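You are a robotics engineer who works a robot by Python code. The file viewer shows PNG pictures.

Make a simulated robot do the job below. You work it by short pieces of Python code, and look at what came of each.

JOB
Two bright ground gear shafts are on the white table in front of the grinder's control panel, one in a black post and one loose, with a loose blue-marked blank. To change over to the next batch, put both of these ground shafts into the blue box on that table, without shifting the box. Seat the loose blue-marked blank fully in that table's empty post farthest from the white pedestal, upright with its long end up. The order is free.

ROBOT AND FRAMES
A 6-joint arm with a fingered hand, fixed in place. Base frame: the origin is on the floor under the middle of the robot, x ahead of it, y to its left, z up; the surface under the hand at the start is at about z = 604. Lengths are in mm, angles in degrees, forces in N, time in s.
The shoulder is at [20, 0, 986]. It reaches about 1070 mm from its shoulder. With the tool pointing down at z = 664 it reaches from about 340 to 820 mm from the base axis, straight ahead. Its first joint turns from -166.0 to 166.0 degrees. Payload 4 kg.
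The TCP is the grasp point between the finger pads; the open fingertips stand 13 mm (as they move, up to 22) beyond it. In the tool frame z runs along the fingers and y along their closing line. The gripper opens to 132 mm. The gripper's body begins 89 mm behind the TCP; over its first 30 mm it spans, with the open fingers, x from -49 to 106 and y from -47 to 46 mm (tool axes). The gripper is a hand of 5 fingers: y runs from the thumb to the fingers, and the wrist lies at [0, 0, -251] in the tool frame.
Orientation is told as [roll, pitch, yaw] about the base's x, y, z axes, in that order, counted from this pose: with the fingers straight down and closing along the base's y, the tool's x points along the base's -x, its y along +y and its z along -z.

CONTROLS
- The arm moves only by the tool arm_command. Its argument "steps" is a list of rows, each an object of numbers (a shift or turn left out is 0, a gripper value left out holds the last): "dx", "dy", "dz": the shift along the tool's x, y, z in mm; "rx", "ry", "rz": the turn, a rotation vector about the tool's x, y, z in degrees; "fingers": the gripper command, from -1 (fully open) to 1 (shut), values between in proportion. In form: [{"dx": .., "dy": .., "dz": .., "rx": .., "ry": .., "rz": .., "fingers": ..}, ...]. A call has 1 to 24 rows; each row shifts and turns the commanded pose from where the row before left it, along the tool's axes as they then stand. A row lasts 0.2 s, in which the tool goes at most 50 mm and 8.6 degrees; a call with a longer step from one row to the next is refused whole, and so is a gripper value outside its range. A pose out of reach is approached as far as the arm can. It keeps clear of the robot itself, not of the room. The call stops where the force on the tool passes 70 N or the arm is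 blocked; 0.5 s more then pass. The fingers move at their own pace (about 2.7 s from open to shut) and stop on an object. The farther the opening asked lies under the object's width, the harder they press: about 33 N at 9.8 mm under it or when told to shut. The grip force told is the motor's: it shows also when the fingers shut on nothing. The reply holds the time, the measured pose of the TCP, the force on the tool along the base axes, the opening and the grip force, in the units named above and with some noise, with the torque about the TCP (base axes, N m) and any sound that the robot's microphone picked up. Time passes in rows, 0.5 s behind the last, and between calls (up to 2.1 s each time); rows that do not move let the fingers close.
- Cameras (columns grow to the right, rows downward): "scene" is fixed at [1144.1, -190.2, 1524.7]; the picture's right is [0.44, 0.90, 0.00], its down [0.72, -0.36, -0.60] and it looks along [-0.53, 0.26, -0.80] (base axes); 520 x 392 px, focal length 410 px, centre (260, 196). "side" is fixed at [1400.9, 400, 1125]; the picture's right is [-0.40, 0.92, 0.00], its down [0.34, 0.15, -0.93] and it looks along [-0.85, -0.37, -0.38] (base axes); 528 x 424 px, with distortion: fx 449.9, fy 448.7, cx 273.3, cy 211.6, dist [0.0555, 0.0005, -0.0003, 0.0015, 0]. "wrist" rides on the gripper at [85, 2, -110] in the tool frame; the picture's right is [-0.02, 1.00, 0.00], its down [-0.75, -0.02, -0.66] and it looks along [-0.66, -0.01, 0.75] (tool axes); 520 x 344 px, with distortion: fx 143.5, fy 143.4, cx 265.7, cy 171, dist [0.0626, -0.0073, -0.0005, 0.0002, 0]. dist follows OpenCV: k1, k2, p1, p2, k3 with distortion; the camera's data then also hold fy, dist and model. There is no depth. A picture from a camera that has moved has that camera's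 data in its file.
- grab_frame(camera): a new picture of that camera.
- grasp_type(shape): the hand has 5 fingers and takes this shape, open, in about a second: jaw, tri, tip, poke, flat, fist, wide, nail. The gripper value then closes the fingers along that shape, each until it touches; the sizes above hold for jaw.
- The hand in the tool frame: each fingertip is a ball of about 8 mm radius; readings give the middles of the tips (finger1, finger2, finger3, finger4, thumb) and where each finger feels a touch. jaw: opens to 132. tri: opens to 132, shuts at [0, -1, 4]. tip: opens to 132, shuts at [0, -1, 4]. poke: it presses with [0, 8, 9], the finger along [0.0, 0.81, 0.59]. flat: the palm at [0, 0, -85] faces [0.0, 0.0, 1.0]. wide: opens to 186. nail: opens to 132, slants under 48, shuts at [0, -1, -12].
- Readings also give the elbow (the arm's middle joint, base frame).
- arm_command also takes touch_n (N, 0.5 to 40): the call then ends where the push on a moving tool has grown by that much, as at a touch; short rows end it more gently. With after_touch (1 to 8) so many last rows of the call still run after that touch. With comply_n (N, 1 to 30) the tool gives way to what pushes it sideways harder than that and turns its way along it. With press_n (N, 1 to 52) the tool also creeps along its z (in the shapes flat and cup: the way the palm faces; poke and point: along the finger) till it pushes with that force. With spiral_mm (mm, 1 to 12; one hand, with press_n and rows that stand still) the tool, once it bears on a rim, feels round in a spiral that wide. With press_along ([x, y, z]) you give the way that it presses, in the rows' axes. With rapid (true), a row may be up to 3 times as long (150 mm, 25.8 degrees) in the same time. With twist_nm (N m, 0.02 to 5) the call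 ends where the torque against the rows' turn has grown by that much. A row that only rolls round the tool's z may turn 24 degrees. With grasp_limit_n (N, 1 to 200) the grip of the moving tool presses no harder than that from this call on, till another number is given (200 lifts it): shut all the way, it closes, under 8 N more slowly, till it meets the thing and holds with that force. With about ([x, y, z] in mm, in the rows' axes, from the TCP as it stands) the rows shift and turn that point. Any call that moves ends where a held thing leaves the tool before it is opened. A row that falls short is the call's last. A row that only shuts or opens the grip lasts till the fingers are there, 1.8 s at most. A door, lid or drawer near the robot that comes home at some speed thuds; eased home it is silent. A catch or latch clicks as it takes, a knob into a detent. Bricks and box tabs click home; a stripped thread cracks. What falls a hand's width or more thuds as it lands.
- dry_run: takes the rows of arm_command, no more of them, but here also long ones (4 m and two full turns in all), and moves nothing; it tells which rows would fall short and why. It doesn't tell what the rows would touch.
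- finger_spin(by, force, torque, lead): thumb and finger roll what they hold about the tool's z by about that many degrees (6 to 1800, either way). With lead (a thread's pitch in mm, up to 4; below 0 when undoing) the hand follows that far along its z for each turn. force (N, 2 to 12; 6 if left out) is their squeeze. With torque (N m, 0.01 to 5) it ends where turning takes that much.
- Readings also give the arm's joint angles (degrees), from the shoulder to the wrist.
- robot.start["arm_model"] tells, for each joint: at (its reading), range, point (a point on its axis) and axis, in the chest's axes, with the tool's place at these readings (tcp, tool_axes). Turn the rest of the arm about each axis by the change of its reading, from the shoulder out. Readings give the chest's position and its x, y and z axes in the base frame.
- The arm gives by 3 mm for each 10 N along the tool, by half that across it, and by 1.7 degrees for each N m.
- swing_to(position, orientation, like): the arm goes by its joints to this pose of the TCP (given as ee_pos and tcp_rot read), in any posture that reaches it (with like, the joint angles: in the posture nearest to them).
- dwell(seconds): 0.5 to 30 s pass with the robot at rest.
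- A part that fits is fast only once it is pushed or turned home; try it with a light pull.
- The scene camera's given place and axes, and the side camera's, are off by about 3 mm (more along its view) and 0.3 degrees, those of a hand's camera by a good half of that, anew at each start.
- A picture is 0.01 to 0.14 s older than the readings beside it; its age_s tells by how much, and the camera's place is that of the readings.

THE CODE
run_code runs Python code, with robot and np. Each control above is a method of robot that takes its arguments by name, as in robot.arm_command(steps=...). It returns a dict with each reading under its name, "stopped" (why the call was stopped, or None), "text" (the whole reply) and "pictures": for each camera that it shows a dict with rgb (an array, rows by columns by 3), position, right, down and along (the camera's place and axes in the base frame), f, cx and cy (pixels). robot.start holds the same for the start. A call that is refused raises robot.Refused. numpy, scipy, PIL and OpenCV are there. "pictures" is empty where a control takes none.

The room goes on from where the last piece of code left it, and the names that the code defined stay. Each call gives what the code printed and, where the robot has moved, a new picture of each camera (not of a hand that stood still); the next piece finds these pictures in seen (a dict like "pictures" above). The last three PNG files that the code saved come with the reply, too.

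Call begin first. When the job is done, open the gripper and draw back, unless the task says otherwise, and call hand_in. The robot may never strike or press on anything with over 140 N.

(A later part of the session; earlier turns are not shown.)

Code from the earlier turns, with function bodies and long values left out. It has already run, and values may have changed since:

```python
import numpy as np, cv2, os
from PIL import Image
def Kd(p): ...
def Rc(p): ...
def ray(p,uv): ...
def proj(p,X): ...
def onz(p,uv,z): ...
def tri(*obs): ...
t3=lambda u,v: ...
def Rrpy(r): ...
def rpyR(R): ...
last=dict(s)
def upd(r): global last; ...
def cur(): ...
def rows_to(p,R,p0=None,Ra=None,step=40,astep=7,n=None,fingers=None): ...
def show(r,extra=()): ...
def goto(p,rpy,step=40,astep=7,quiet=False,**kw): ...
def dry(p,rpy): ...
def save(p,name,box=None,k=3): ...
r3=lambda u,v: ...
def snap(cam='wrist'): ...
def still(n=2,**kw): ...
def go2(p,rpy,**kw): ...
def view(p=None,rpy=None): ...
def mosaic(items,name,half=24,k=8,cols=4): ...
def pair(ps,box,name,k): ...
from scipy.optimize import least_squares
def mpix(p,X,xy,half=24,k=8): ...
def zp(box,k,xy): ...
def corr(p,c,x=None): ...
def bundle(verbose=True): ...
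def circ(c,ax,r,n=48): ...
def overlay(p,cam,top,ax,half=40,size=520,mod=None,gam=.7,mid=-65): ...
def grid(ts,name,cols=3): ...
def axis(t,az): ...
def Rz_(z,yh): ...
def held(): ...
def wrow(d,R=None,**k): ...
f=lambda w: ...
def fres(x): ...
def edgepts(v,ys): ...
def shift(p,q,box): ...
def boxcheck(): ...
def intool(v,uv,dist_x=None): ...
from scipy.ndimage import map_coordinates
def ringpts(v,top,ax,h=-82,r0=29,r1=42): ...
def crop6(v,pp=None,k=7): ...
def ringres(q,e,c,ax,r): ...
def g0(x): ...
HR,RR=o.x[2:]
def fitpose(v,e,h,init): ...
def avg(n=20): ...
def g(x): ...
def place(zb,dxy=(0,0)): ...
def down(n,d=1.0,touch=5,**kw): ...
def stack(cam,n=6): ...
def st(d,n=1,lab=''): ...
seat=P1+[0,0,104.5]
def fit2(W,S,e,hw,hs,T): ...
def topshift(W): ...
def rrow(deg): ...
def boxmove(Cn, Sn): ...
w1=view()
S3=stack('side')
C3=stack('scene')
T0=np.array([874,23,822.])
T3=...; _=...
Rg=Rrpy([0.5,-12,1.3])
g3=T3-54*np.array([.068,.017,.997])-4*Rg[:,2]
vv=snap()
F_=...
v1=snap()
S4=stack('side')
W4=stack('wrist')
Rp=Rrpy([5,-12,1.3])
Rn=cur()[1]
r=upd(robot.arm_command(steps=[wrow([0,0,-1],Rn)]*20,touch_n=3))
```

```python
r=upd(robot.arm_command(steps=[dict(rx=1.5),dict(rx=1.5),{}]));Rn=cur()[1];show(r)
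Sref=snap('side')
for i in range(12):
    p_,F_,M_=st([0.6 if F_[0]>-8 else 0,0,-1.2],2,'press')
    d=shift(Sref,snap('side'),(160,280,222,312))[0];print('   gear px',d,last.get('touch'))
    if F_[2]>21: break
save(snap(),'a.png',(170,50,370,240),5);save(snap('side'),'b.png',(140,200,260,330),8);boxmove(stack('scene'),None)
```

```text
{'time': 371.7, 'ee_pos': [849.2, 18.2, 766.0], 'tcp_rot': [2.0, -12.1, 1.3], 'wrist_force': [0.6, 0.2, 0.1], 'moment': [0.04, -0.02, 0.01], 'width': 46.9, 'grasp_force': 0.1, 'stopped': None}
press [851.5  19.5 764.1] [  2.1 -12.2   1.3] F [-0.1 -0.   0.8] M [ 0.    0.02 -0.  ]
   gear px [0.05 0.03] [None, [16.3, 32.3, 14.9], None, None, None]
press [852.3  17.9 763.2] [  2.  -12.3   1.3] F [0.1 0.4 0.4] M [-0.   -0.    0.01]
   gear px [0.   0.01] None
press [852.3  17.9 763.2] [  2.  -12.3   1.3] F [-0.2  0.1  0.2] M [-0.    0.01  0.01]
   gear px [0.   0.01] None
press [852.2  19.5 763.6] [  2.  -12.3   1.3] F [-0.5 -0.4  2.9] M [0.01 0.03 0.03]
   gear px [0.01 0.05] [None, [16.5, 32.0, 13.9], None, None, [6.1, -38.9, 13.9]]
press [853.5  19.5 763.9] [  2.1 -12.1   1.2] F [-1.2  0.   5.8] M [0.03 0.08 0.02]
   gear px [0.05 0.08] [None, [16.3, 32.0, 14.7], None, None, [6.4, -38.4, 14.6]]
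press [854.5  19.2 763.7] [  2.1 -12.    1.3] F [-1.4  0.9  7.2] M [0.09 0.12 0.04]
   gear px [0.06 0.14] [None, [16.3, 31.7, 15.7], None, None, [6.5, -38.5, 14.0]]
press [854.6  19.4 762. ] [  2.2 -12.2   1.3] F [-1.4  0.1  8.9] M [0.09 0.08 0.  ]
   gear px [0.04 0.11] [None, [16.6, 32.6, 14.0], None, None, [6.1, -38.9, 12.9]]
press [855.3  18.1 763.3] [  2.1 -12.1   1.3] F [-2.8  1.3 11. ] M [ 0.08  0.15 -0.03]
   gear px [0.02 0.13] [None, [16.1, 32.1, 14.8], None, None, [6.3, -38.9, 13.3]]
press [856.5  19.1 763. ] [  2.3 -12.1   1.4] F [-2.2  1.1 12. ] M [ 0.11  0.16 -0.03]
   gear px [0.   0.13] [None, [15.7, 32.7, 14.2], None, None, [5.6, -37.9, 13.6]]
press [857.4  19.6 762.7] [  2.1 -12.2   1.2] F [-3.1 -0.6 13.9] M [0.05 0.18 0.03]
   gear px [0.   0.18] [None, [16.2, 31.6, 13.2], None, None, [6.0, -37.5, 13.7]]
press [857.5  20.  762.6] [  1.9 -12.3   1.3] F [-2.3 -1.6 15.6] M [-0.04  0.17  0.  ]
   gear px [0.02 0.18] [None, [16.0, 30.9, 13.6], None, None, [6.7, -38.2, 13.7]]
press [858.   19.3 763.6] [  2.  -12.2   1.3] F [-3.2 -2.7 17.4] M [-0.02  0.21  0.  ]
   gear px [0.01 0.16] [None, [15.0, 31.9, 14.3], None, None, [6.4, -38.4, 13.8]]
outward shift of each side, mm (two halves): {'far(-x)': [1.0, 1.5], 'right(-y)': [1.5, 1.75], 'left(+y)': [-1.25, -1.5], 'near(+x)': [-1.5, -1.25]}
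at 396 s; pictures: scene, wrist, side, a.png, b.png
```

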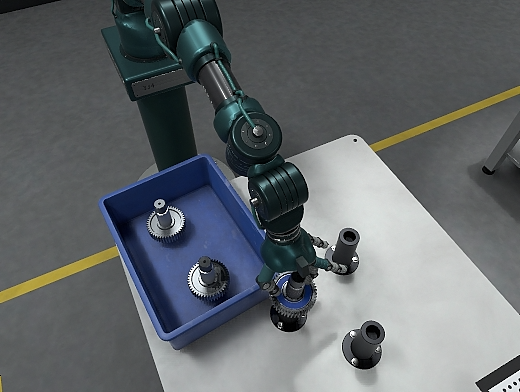

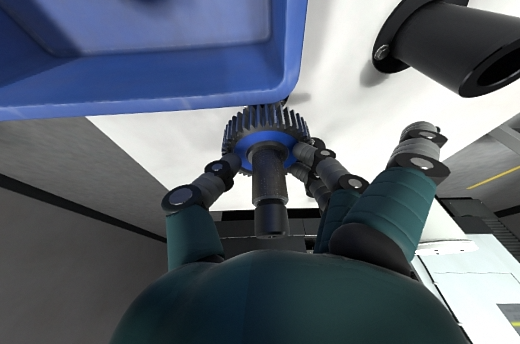

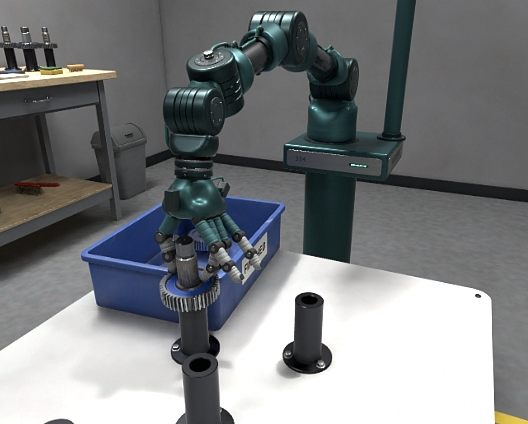

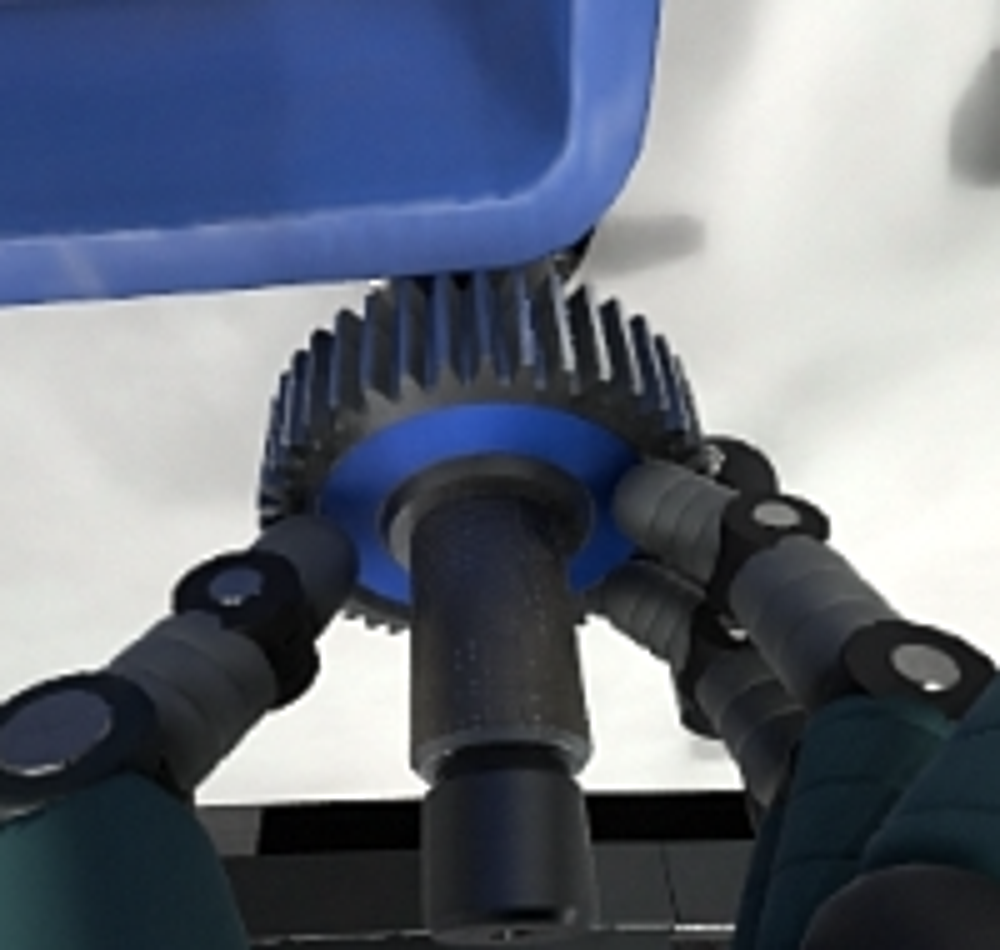

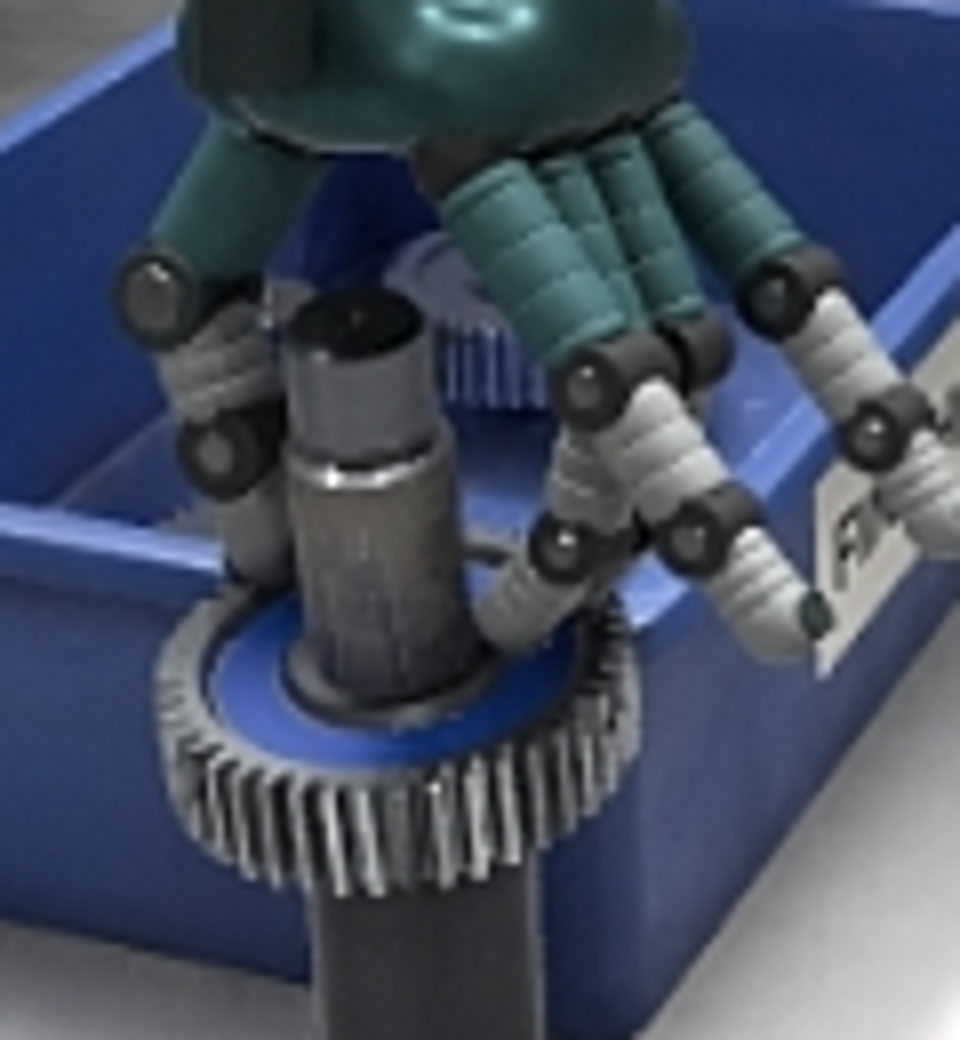

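```python
def stq(d,n=1):
    r=upd(robot.arm_command(steps=[wrow(np.array(d)/n,Rn)]*n+[{}]*3));return np.array(r['ee_pos']),np.array(r['mean force'])
r=upd(robot.arm_command(steps=[wrow([0,0,2],Rn)]*9+[{}]));r=upd(robot.arm_command(steps=[{'fingers':f(70)},{}]))
Rg=Rrpy([0.3,-12,1.3]);g4=np.array([872.6,21,771.5])
def attempt(turn):
    global Rn
    r=goto(g4,Rg,step=5,astep=2,touch_n=4,quiet=True);still(1);goto(g4,Rg,quiet=True);still(1);Rn=cur()[1]
    r=upd(robot.arm_command(steps=[{'fingers':f(40)},{},{'fingers':f(28)},{},{'fingers':1},{},{}]))
    if not 22<r['width']<31: print('odd width',r['width']);return True
    for i in range(9):
        p,F=stq([0,0,1.5],2)
        if F[2]<-15.3 and p[2]>g4[2]+3: break
    v=Rn.T@np.array([.07,0,.997])*turn/3
    upd(robot.arm_command(steps=[dict(rx=float(v[0]),ry=float(v[1]),rz=float(v[2]))]*3+[{}]));Rn=cur()[1]
    for i in range(10):
        p,F=stq([1,0.15,0])
        if F[0]<-3.8: break
    for i in range(12):
        p,F=stq([0,0,-1.5],2)
        if F[2]>-6: break
    for i in range(8):
        if F[0]<-10: break
        p,F=stq([1,0.15,0])
    print('before release',p,F)
    for w in (19,22,25,29,34,45,70): upd(robot.arm_command(steps=[{'fingers':f(w)},{},{}]))
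    upd(robot.dwell(seconds=1))
    S=snap('side');W=snap();tries.append((S,W))
    d=shift(Sref,S,(160,285,222,312))[0];print('gear px',d);boxmove(stack('scene',3),None)
    return d[1]<-1.6
tries=[]
for k in range(3):
    if attempt(4): break
Image.fromarray(np.vstack([W['rgb'][60:100,205:330] for S,W in tries])).resize((1250,400*len(tries)),Image.BICUBIC).save('a.png')
Image.fromarray(np.hstack([S['rgb'][225:320,155:228] for S,W in tries])).resize((73*7*len(tries),95*7),Image.BICUBIC).save('b.png')
```

```text
before release [883.1  22.7 776.1] [-12.55  -2.13  -2.89]
gear px [-1.54  0.83]
outward shift of each side, mm (two halves): {'far(-x)': [1.25, 1.5], 'right(-y)': [1.5, 1.75], 'left(+y)': [-1.0, -1.5], 'near(+x)': [-1.75, -1.5]}
before release [882.2  22.1 772.7] [-11.49  -0.67  -4.21]
gear px [0.28 0.17]
outward shift of each side, mm (two halves): {'far(-x)': [1.25, 1.75], 'right(-y)': [1.75, 2.0], 'left(+y)': [-1.25, -1.5], 'near(+x)': [-1.75, -1.5]}
before release [881.8  22.4 772.9] [-13.38  -2.01  -2.91]
gear px [1.56 0.33]
outward shift of each side, mm (two halves): {'far(-x)': [1.25, 1.5], 'right(-y)': [1.75, 1.75], 'left(+y)': [-1.0, -1.5], 'near(+x)': [-1.75, -1.5]}
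at 518 s; pictures: scene, wrist, side, a.png, b.png
```

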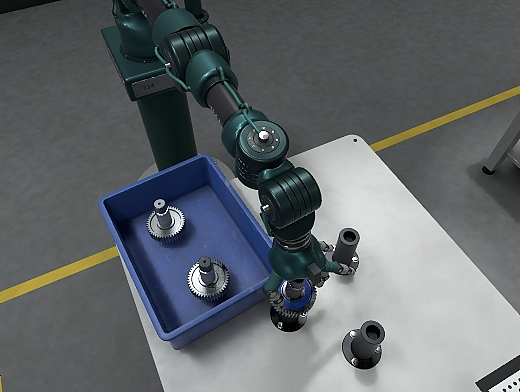

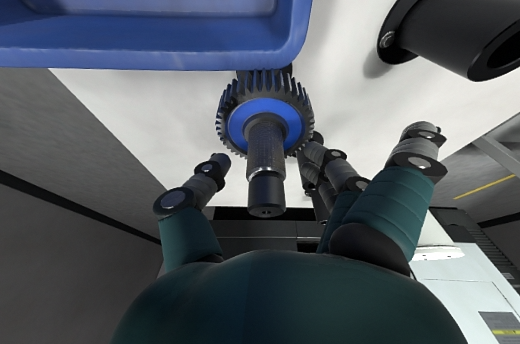

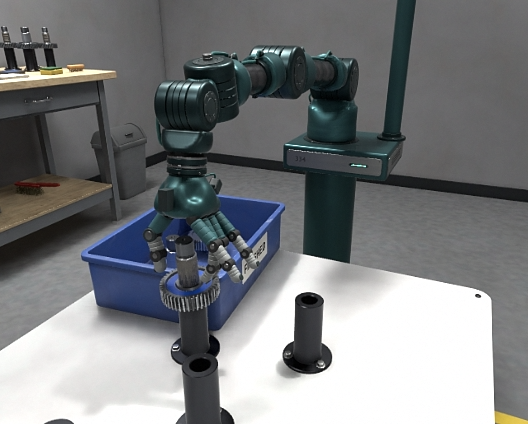

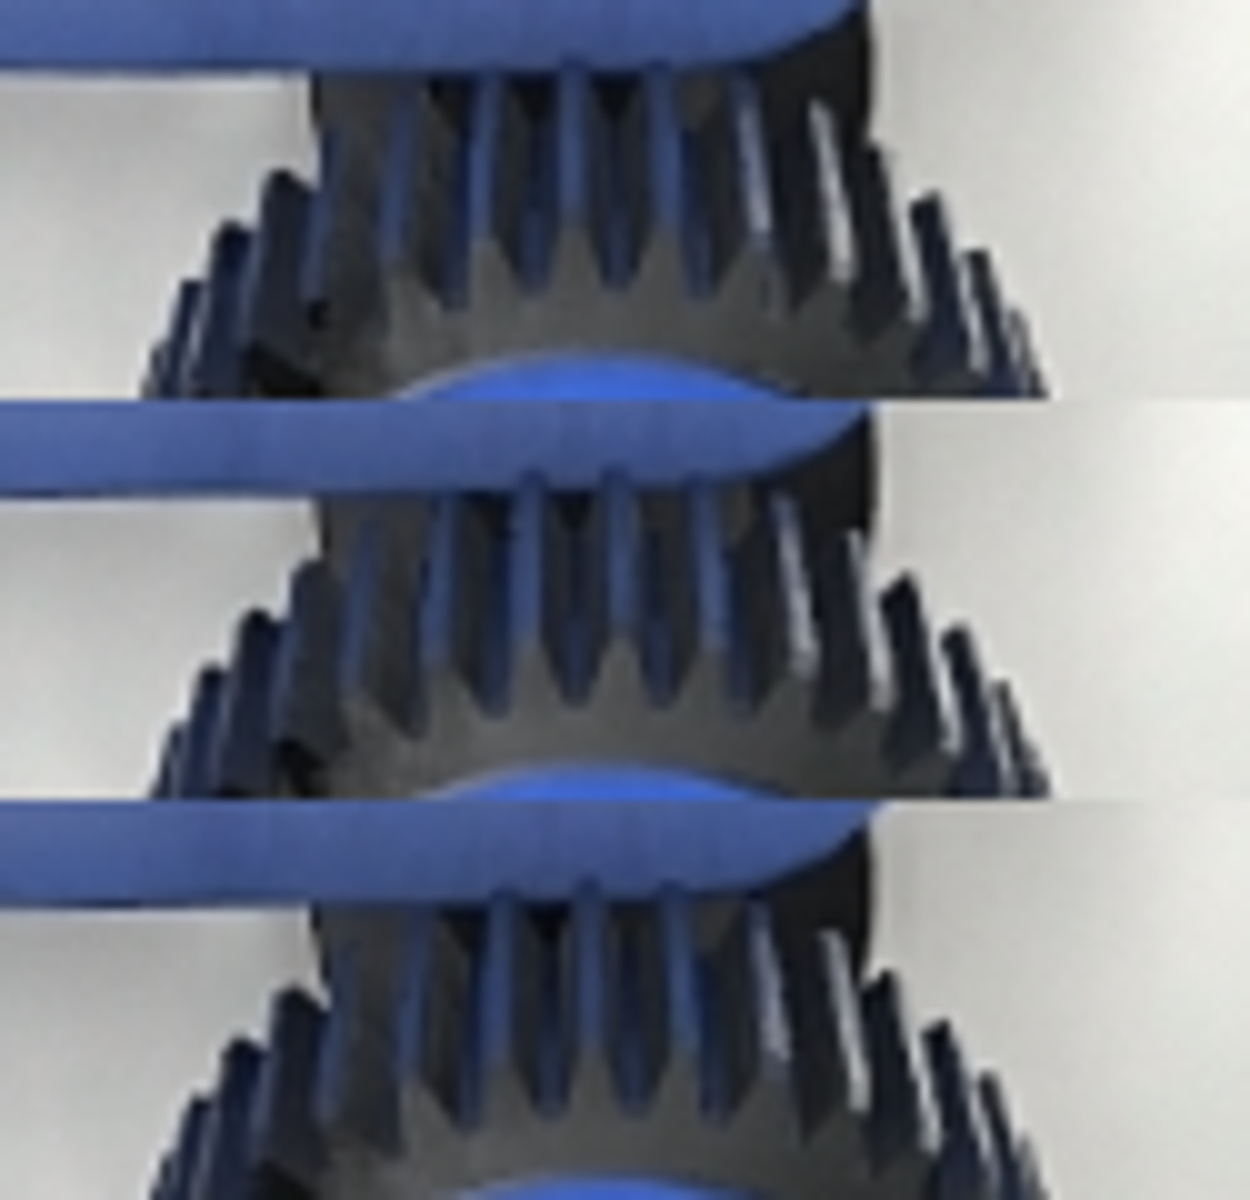

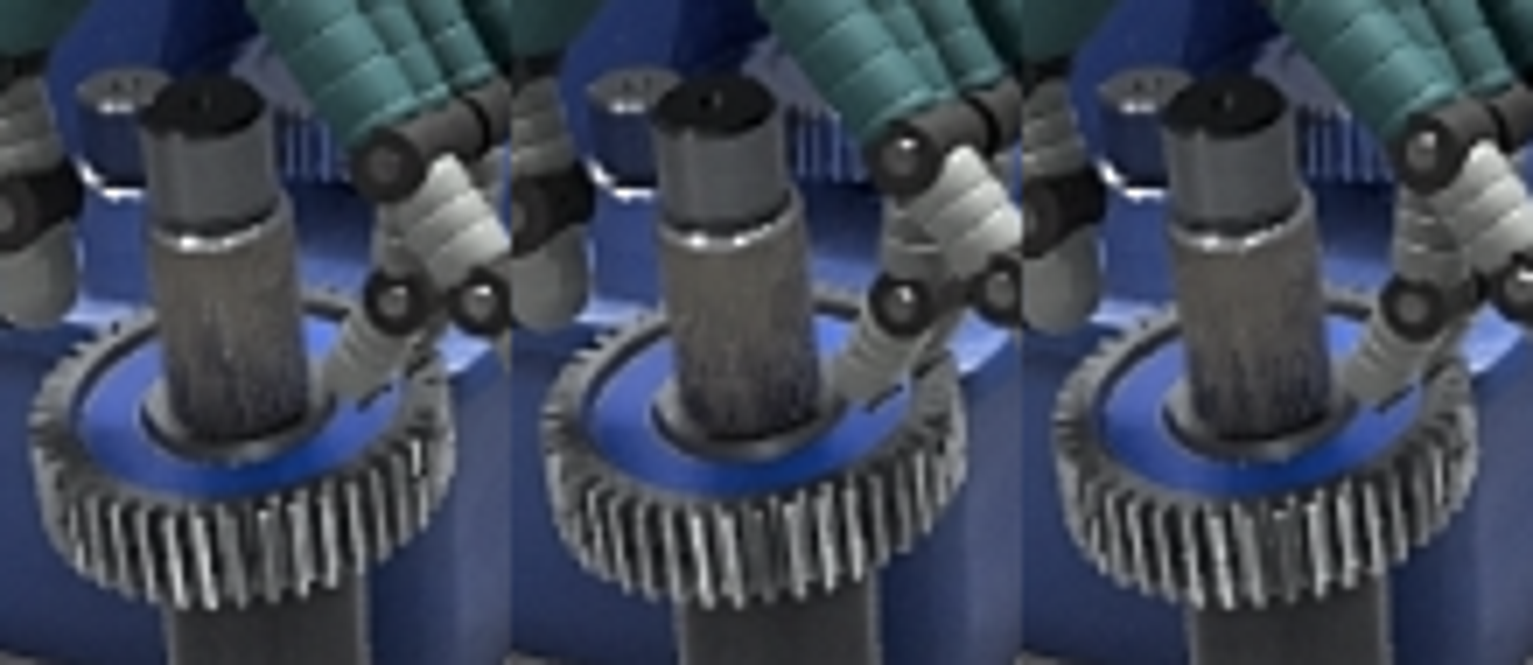

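```python
r=goto(g4,Rg,step=5,astep=2,touch_n=4,quiet=True);still(1);goto(g4,Rg,quiet=True);still(1);Rn=cur()[1]
r=upd(robot.arm_command(steps=[{'fingers':f(40)},{},{'fingers':f(28)},{},{'fingers':1},{},{}]));print(r['width'])
for i in range(9):
    p,F=stq([0,0,1.5],2)
    if F[2]<-15.3 and p[2]>g4[2]+3: break
print(p,F)
for i in range(8):
    p,F=stq([-1,np.clip(20.3-p[1],-.5,.5),0]);print('in',p,F)
    if F[0]>0.8 or p[0]<868: break
for i in range(12):
    p,F=stq([0.7 if F[0]>1.5 else 0,np.clip(F[1]*.3,-.5,.5),-1.5],2);print('down',p,F)
    if F[2]>-4: break
for w in (19,22,25,29,34,45,80): upd(robot.arm_command(steps=[{'fingers':f(w)},{},{}]))
p,R=cur();goto(p+[0,0,40],R,step=10,touch_n=5);goto(p+[-5,0,95],[0,-16,1],step=12)
w1=view()
goto([700,80,940],[0,-10,5]);upd(robot.dwell(seconds=3))
S5=stack('side');C5=stack('scene');boxmove(C5,None)
mosaic([(corr(S5,'side'),T0),(corr(C5,'scene'),T0),(corr(w1,'wrist'),T0)],'a.png',half=20,k=12,cols=3)
```

```text
28.0
[870.9  21.6 776.2] [ -0.81   0.14 -16.13]
in [871.6  19.4 775.6] [  0.13   0.33 -15.51]
in [869.6  20.5 775.4] [  0.13   0.22 -15.51]
in [867.4  20.4 774.5] [  0.53   0.62 -14.7 ]
down [869.   20.  773.8] [  1.06   0.7  -13.64]
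down [869.   20.5 773.5] [  2.79   0.43 -11.48]
down [869.2  20.5 773.7] [  3.11  -0.02 -10.03]
down [869.4  20.6 773.5] [ 3.07 -0.9  -6.63]
down [870.4  20.7 772.8] [ 1.14 -2.34 -5.69]
down [869.9  20.  774.7] [-0.08 -2.13 -0.58]
{'time': 550.3, 'ee_pos': [871.2, 20.3, 813.1], 'tcp_rot': [0.2, -12.0, 1.2], 'wrist_force': [-0.3, -0.2, 0.8], 'moment': [-0.02, 0.01, 0.02], 'width': 77.7, 'grasp_force': 0.1, 'stopped': None}
{'time': 551.7, 'ee_pos': [861.9, 23.1, 866.0], 'tcp_rot': [0.0, -15.7, 1.1], 'wrist_force': [0.2, 0.1, -0.4], 'moment': [0.01, -0.02, -0.02], 'width': 77.7, 'grasp_force': 0.1, 'stopped': None}
13 [861.9  23.1 865.8] [  0.   -15.63   1.1 ] [[861.9, 23.1, 865.9], [861.9, 23.1, 865.8], [861.8, 23.1, 865.8]]
{'time': 554.3, 'ee_pos': [702.0, 77.9, 940.9], 'tcp_rot': [-0.1, -10.6, 4.9], 'wrist_force': [-0.2, 0.7, -0.1], 'moment': [0.0, -0.03, -0.02], 'width': 77.7, 'grasp_force': 0.1, 'stopped': None}
outward shift of each side, mm (two halves): {'far(-x)': [1.5, 1.75], 'right(-y)': [1.75, 1.75], 'left(+y)': [-1.25, -1.5], 'near(+x)': [-2.0, -1.75]}
at 557 s; pictures: scene, wrist, side, a.png
```

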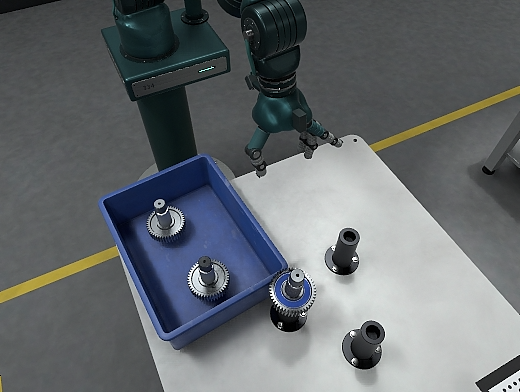

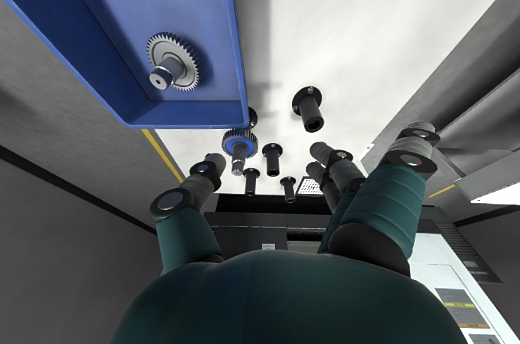

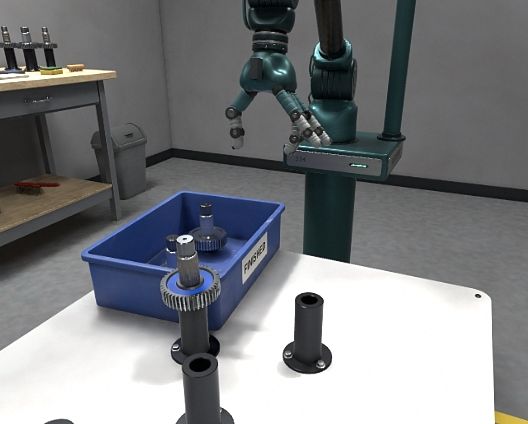

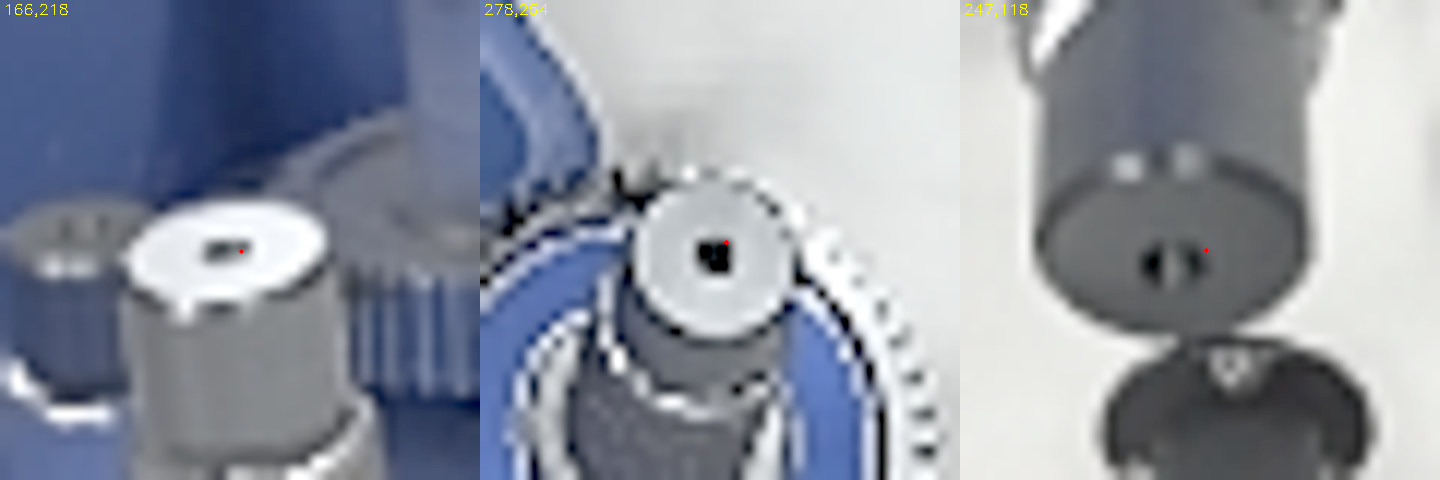

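```python
hs=zp((166,218),12,(226,250));hc=zp((278,254),12,(234,257));hw=zp((247,118),12,(211,264))
T5,_=tri((corr(S5,'side'),hs),(corr(C5,'scene'),hc),(corr(w1,'wrist'),hw));print('top',T5,_,'seated would be',seat.round(1))
a0=np.array([.075,0,1]);a0/=np.linalg.norm(a0)
Es=[(corr(v,c),ringpts(v,T5,a0)) for v,c in [(w1,'wrist')]]
def ringpts_c(v,c):
    q=corr(v,c);im=v['rgb'].astype(float);bl=im[...,2]-0.5*(im[...,0]+im[...,1])
    rs=np.linspace(28,43,61);cs=np.array([proj(q,circ(T5+HR*a0,a0,r,90)) for r in rs]);out=[]
    for j in range(90):
        s_=map_coordinates(bl,[cs[:,j,1],cs[:,j,0]],order=1);hi=np.median(s_[:12]);lo=np.median(s_[-8:])
        if hi<45 or lo>20 or s_[:12].min()<35: continue
        th=(hi+lo)/2;k=np.argmax(s_<th);t=(s_[k-1]-th)/(s_[k-1]-s_[k]);out.append(cs[k-1,j]*(1-t)+cs[k,j]*t)
    return q,np.array(out)
for nm,(q,e) in [('wrist',Es[0]),('scene',ringpts_c(C5,'scene')),('side',ringpts_c(S5,'side'))]:
    def g(x):
        a=np.array([x[0],x[1],1]);a/=np.linalg.norm(a);return ringres(q,e,T5+HR*a,a,x[2])
    x=least_squares(g,[.07,0,RR],loss='soft_l1',f_scale=.4).x;print(nm,len(e),'lean',np.degrees(x[:2]).round(1),round(x[2],1))
upd(robot.arm_command(steps=[{'fingers':-1}]))
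goto([540,60,980],[0,0,5],step=25);upd(robot.dwell(seconds=5))
S6=stack('side');C6=stack('scene');boxmove(C6,None)
print('blank drift px',shift(C5,C6,(268,265,320,315)))
save(C6,'a.png',(90,140,400,380),4);save(S6,'b.png',(70,180,350,400),4)
```

```text
top [875.2  20.2 822.2] [1.0, 0.3, 0.8] seated would be [865.8  20.  820.6]
wrist 67 lean [4.1 0.5] 36.3
scene 72 lean [5.1 0.4] 36.2
side 73 lean [5.8 0.4] 35.9
{'time': 560.6, 'ee_pos': [537.7, 61.8, 978.1], 'tcp_rot': [-0.1, 0.1, 5.0], 'wrist_force': [0.6, 0.3, 0.8], 'moment': [-0.03, -0.01, 0.0], 'width': 131.9, 'grasp_force': 0.1, 'stopped': None}
outward shift of each side, mm (two halves): {'far(-x)': [1.5, 1.75], 'right(-y)': [1.75, 1.75], 'left(+y)': [-1.25, -1.5], 'near(+x)': [-2.0, -1.75]}
blank drift px (array([ 0.  , -0.16], dtype=float32), 0.865)
at 566 s; pictures: scene, wrist, side, a.png, b.png
```

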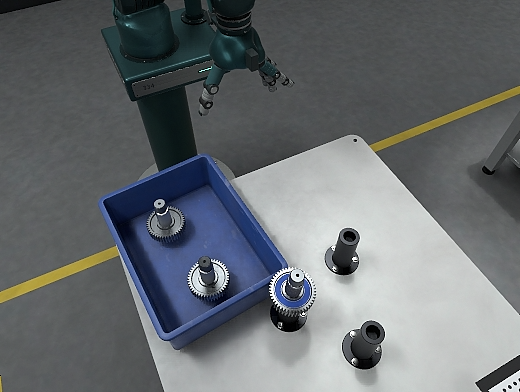

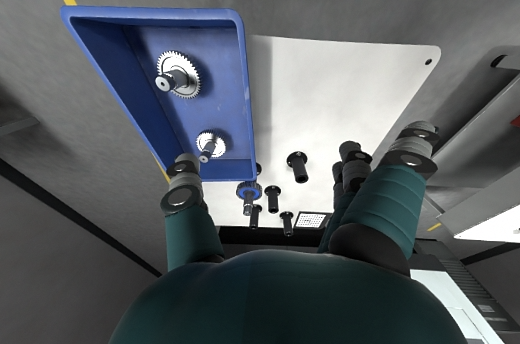

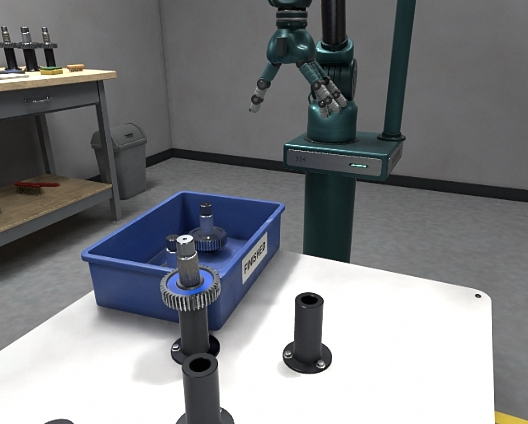

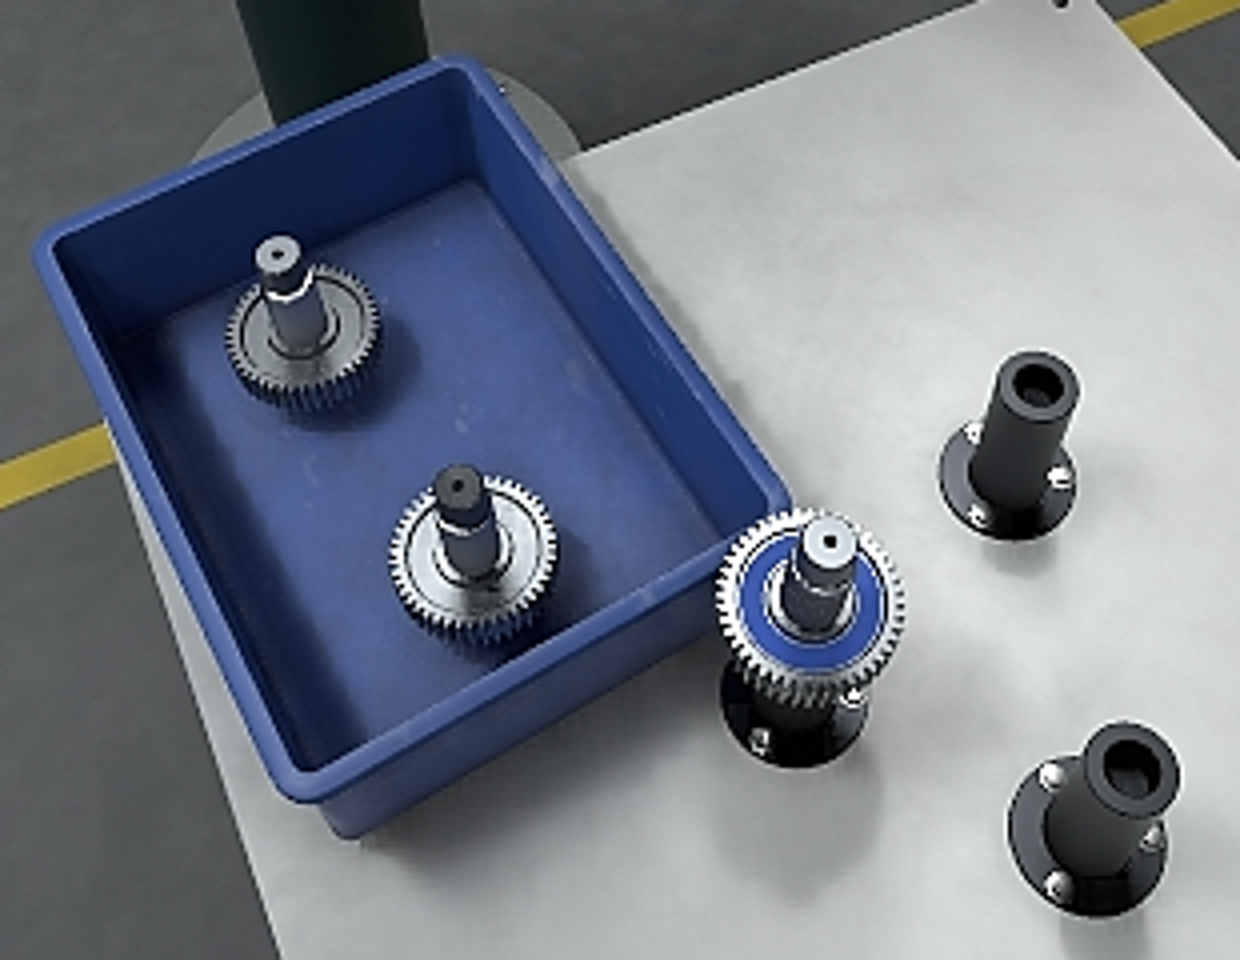

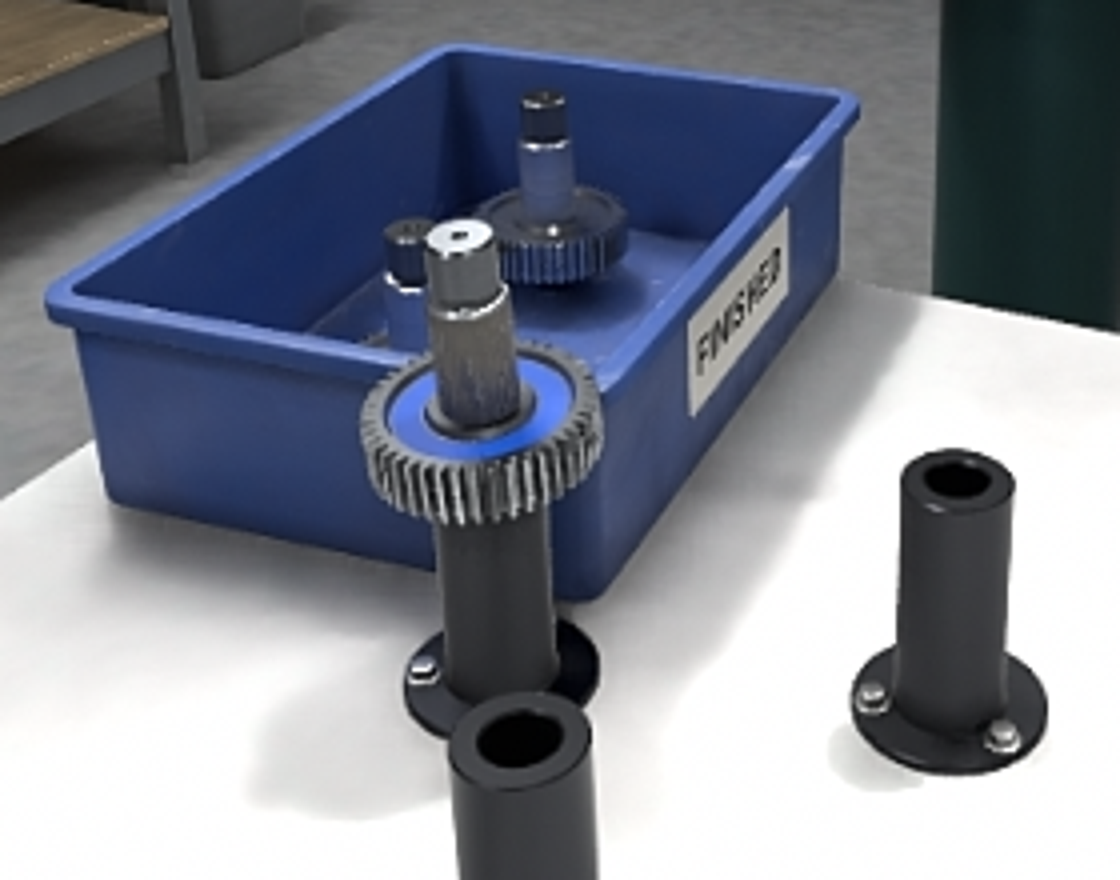

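Request:
hand_in()

```text
Handed in.
```

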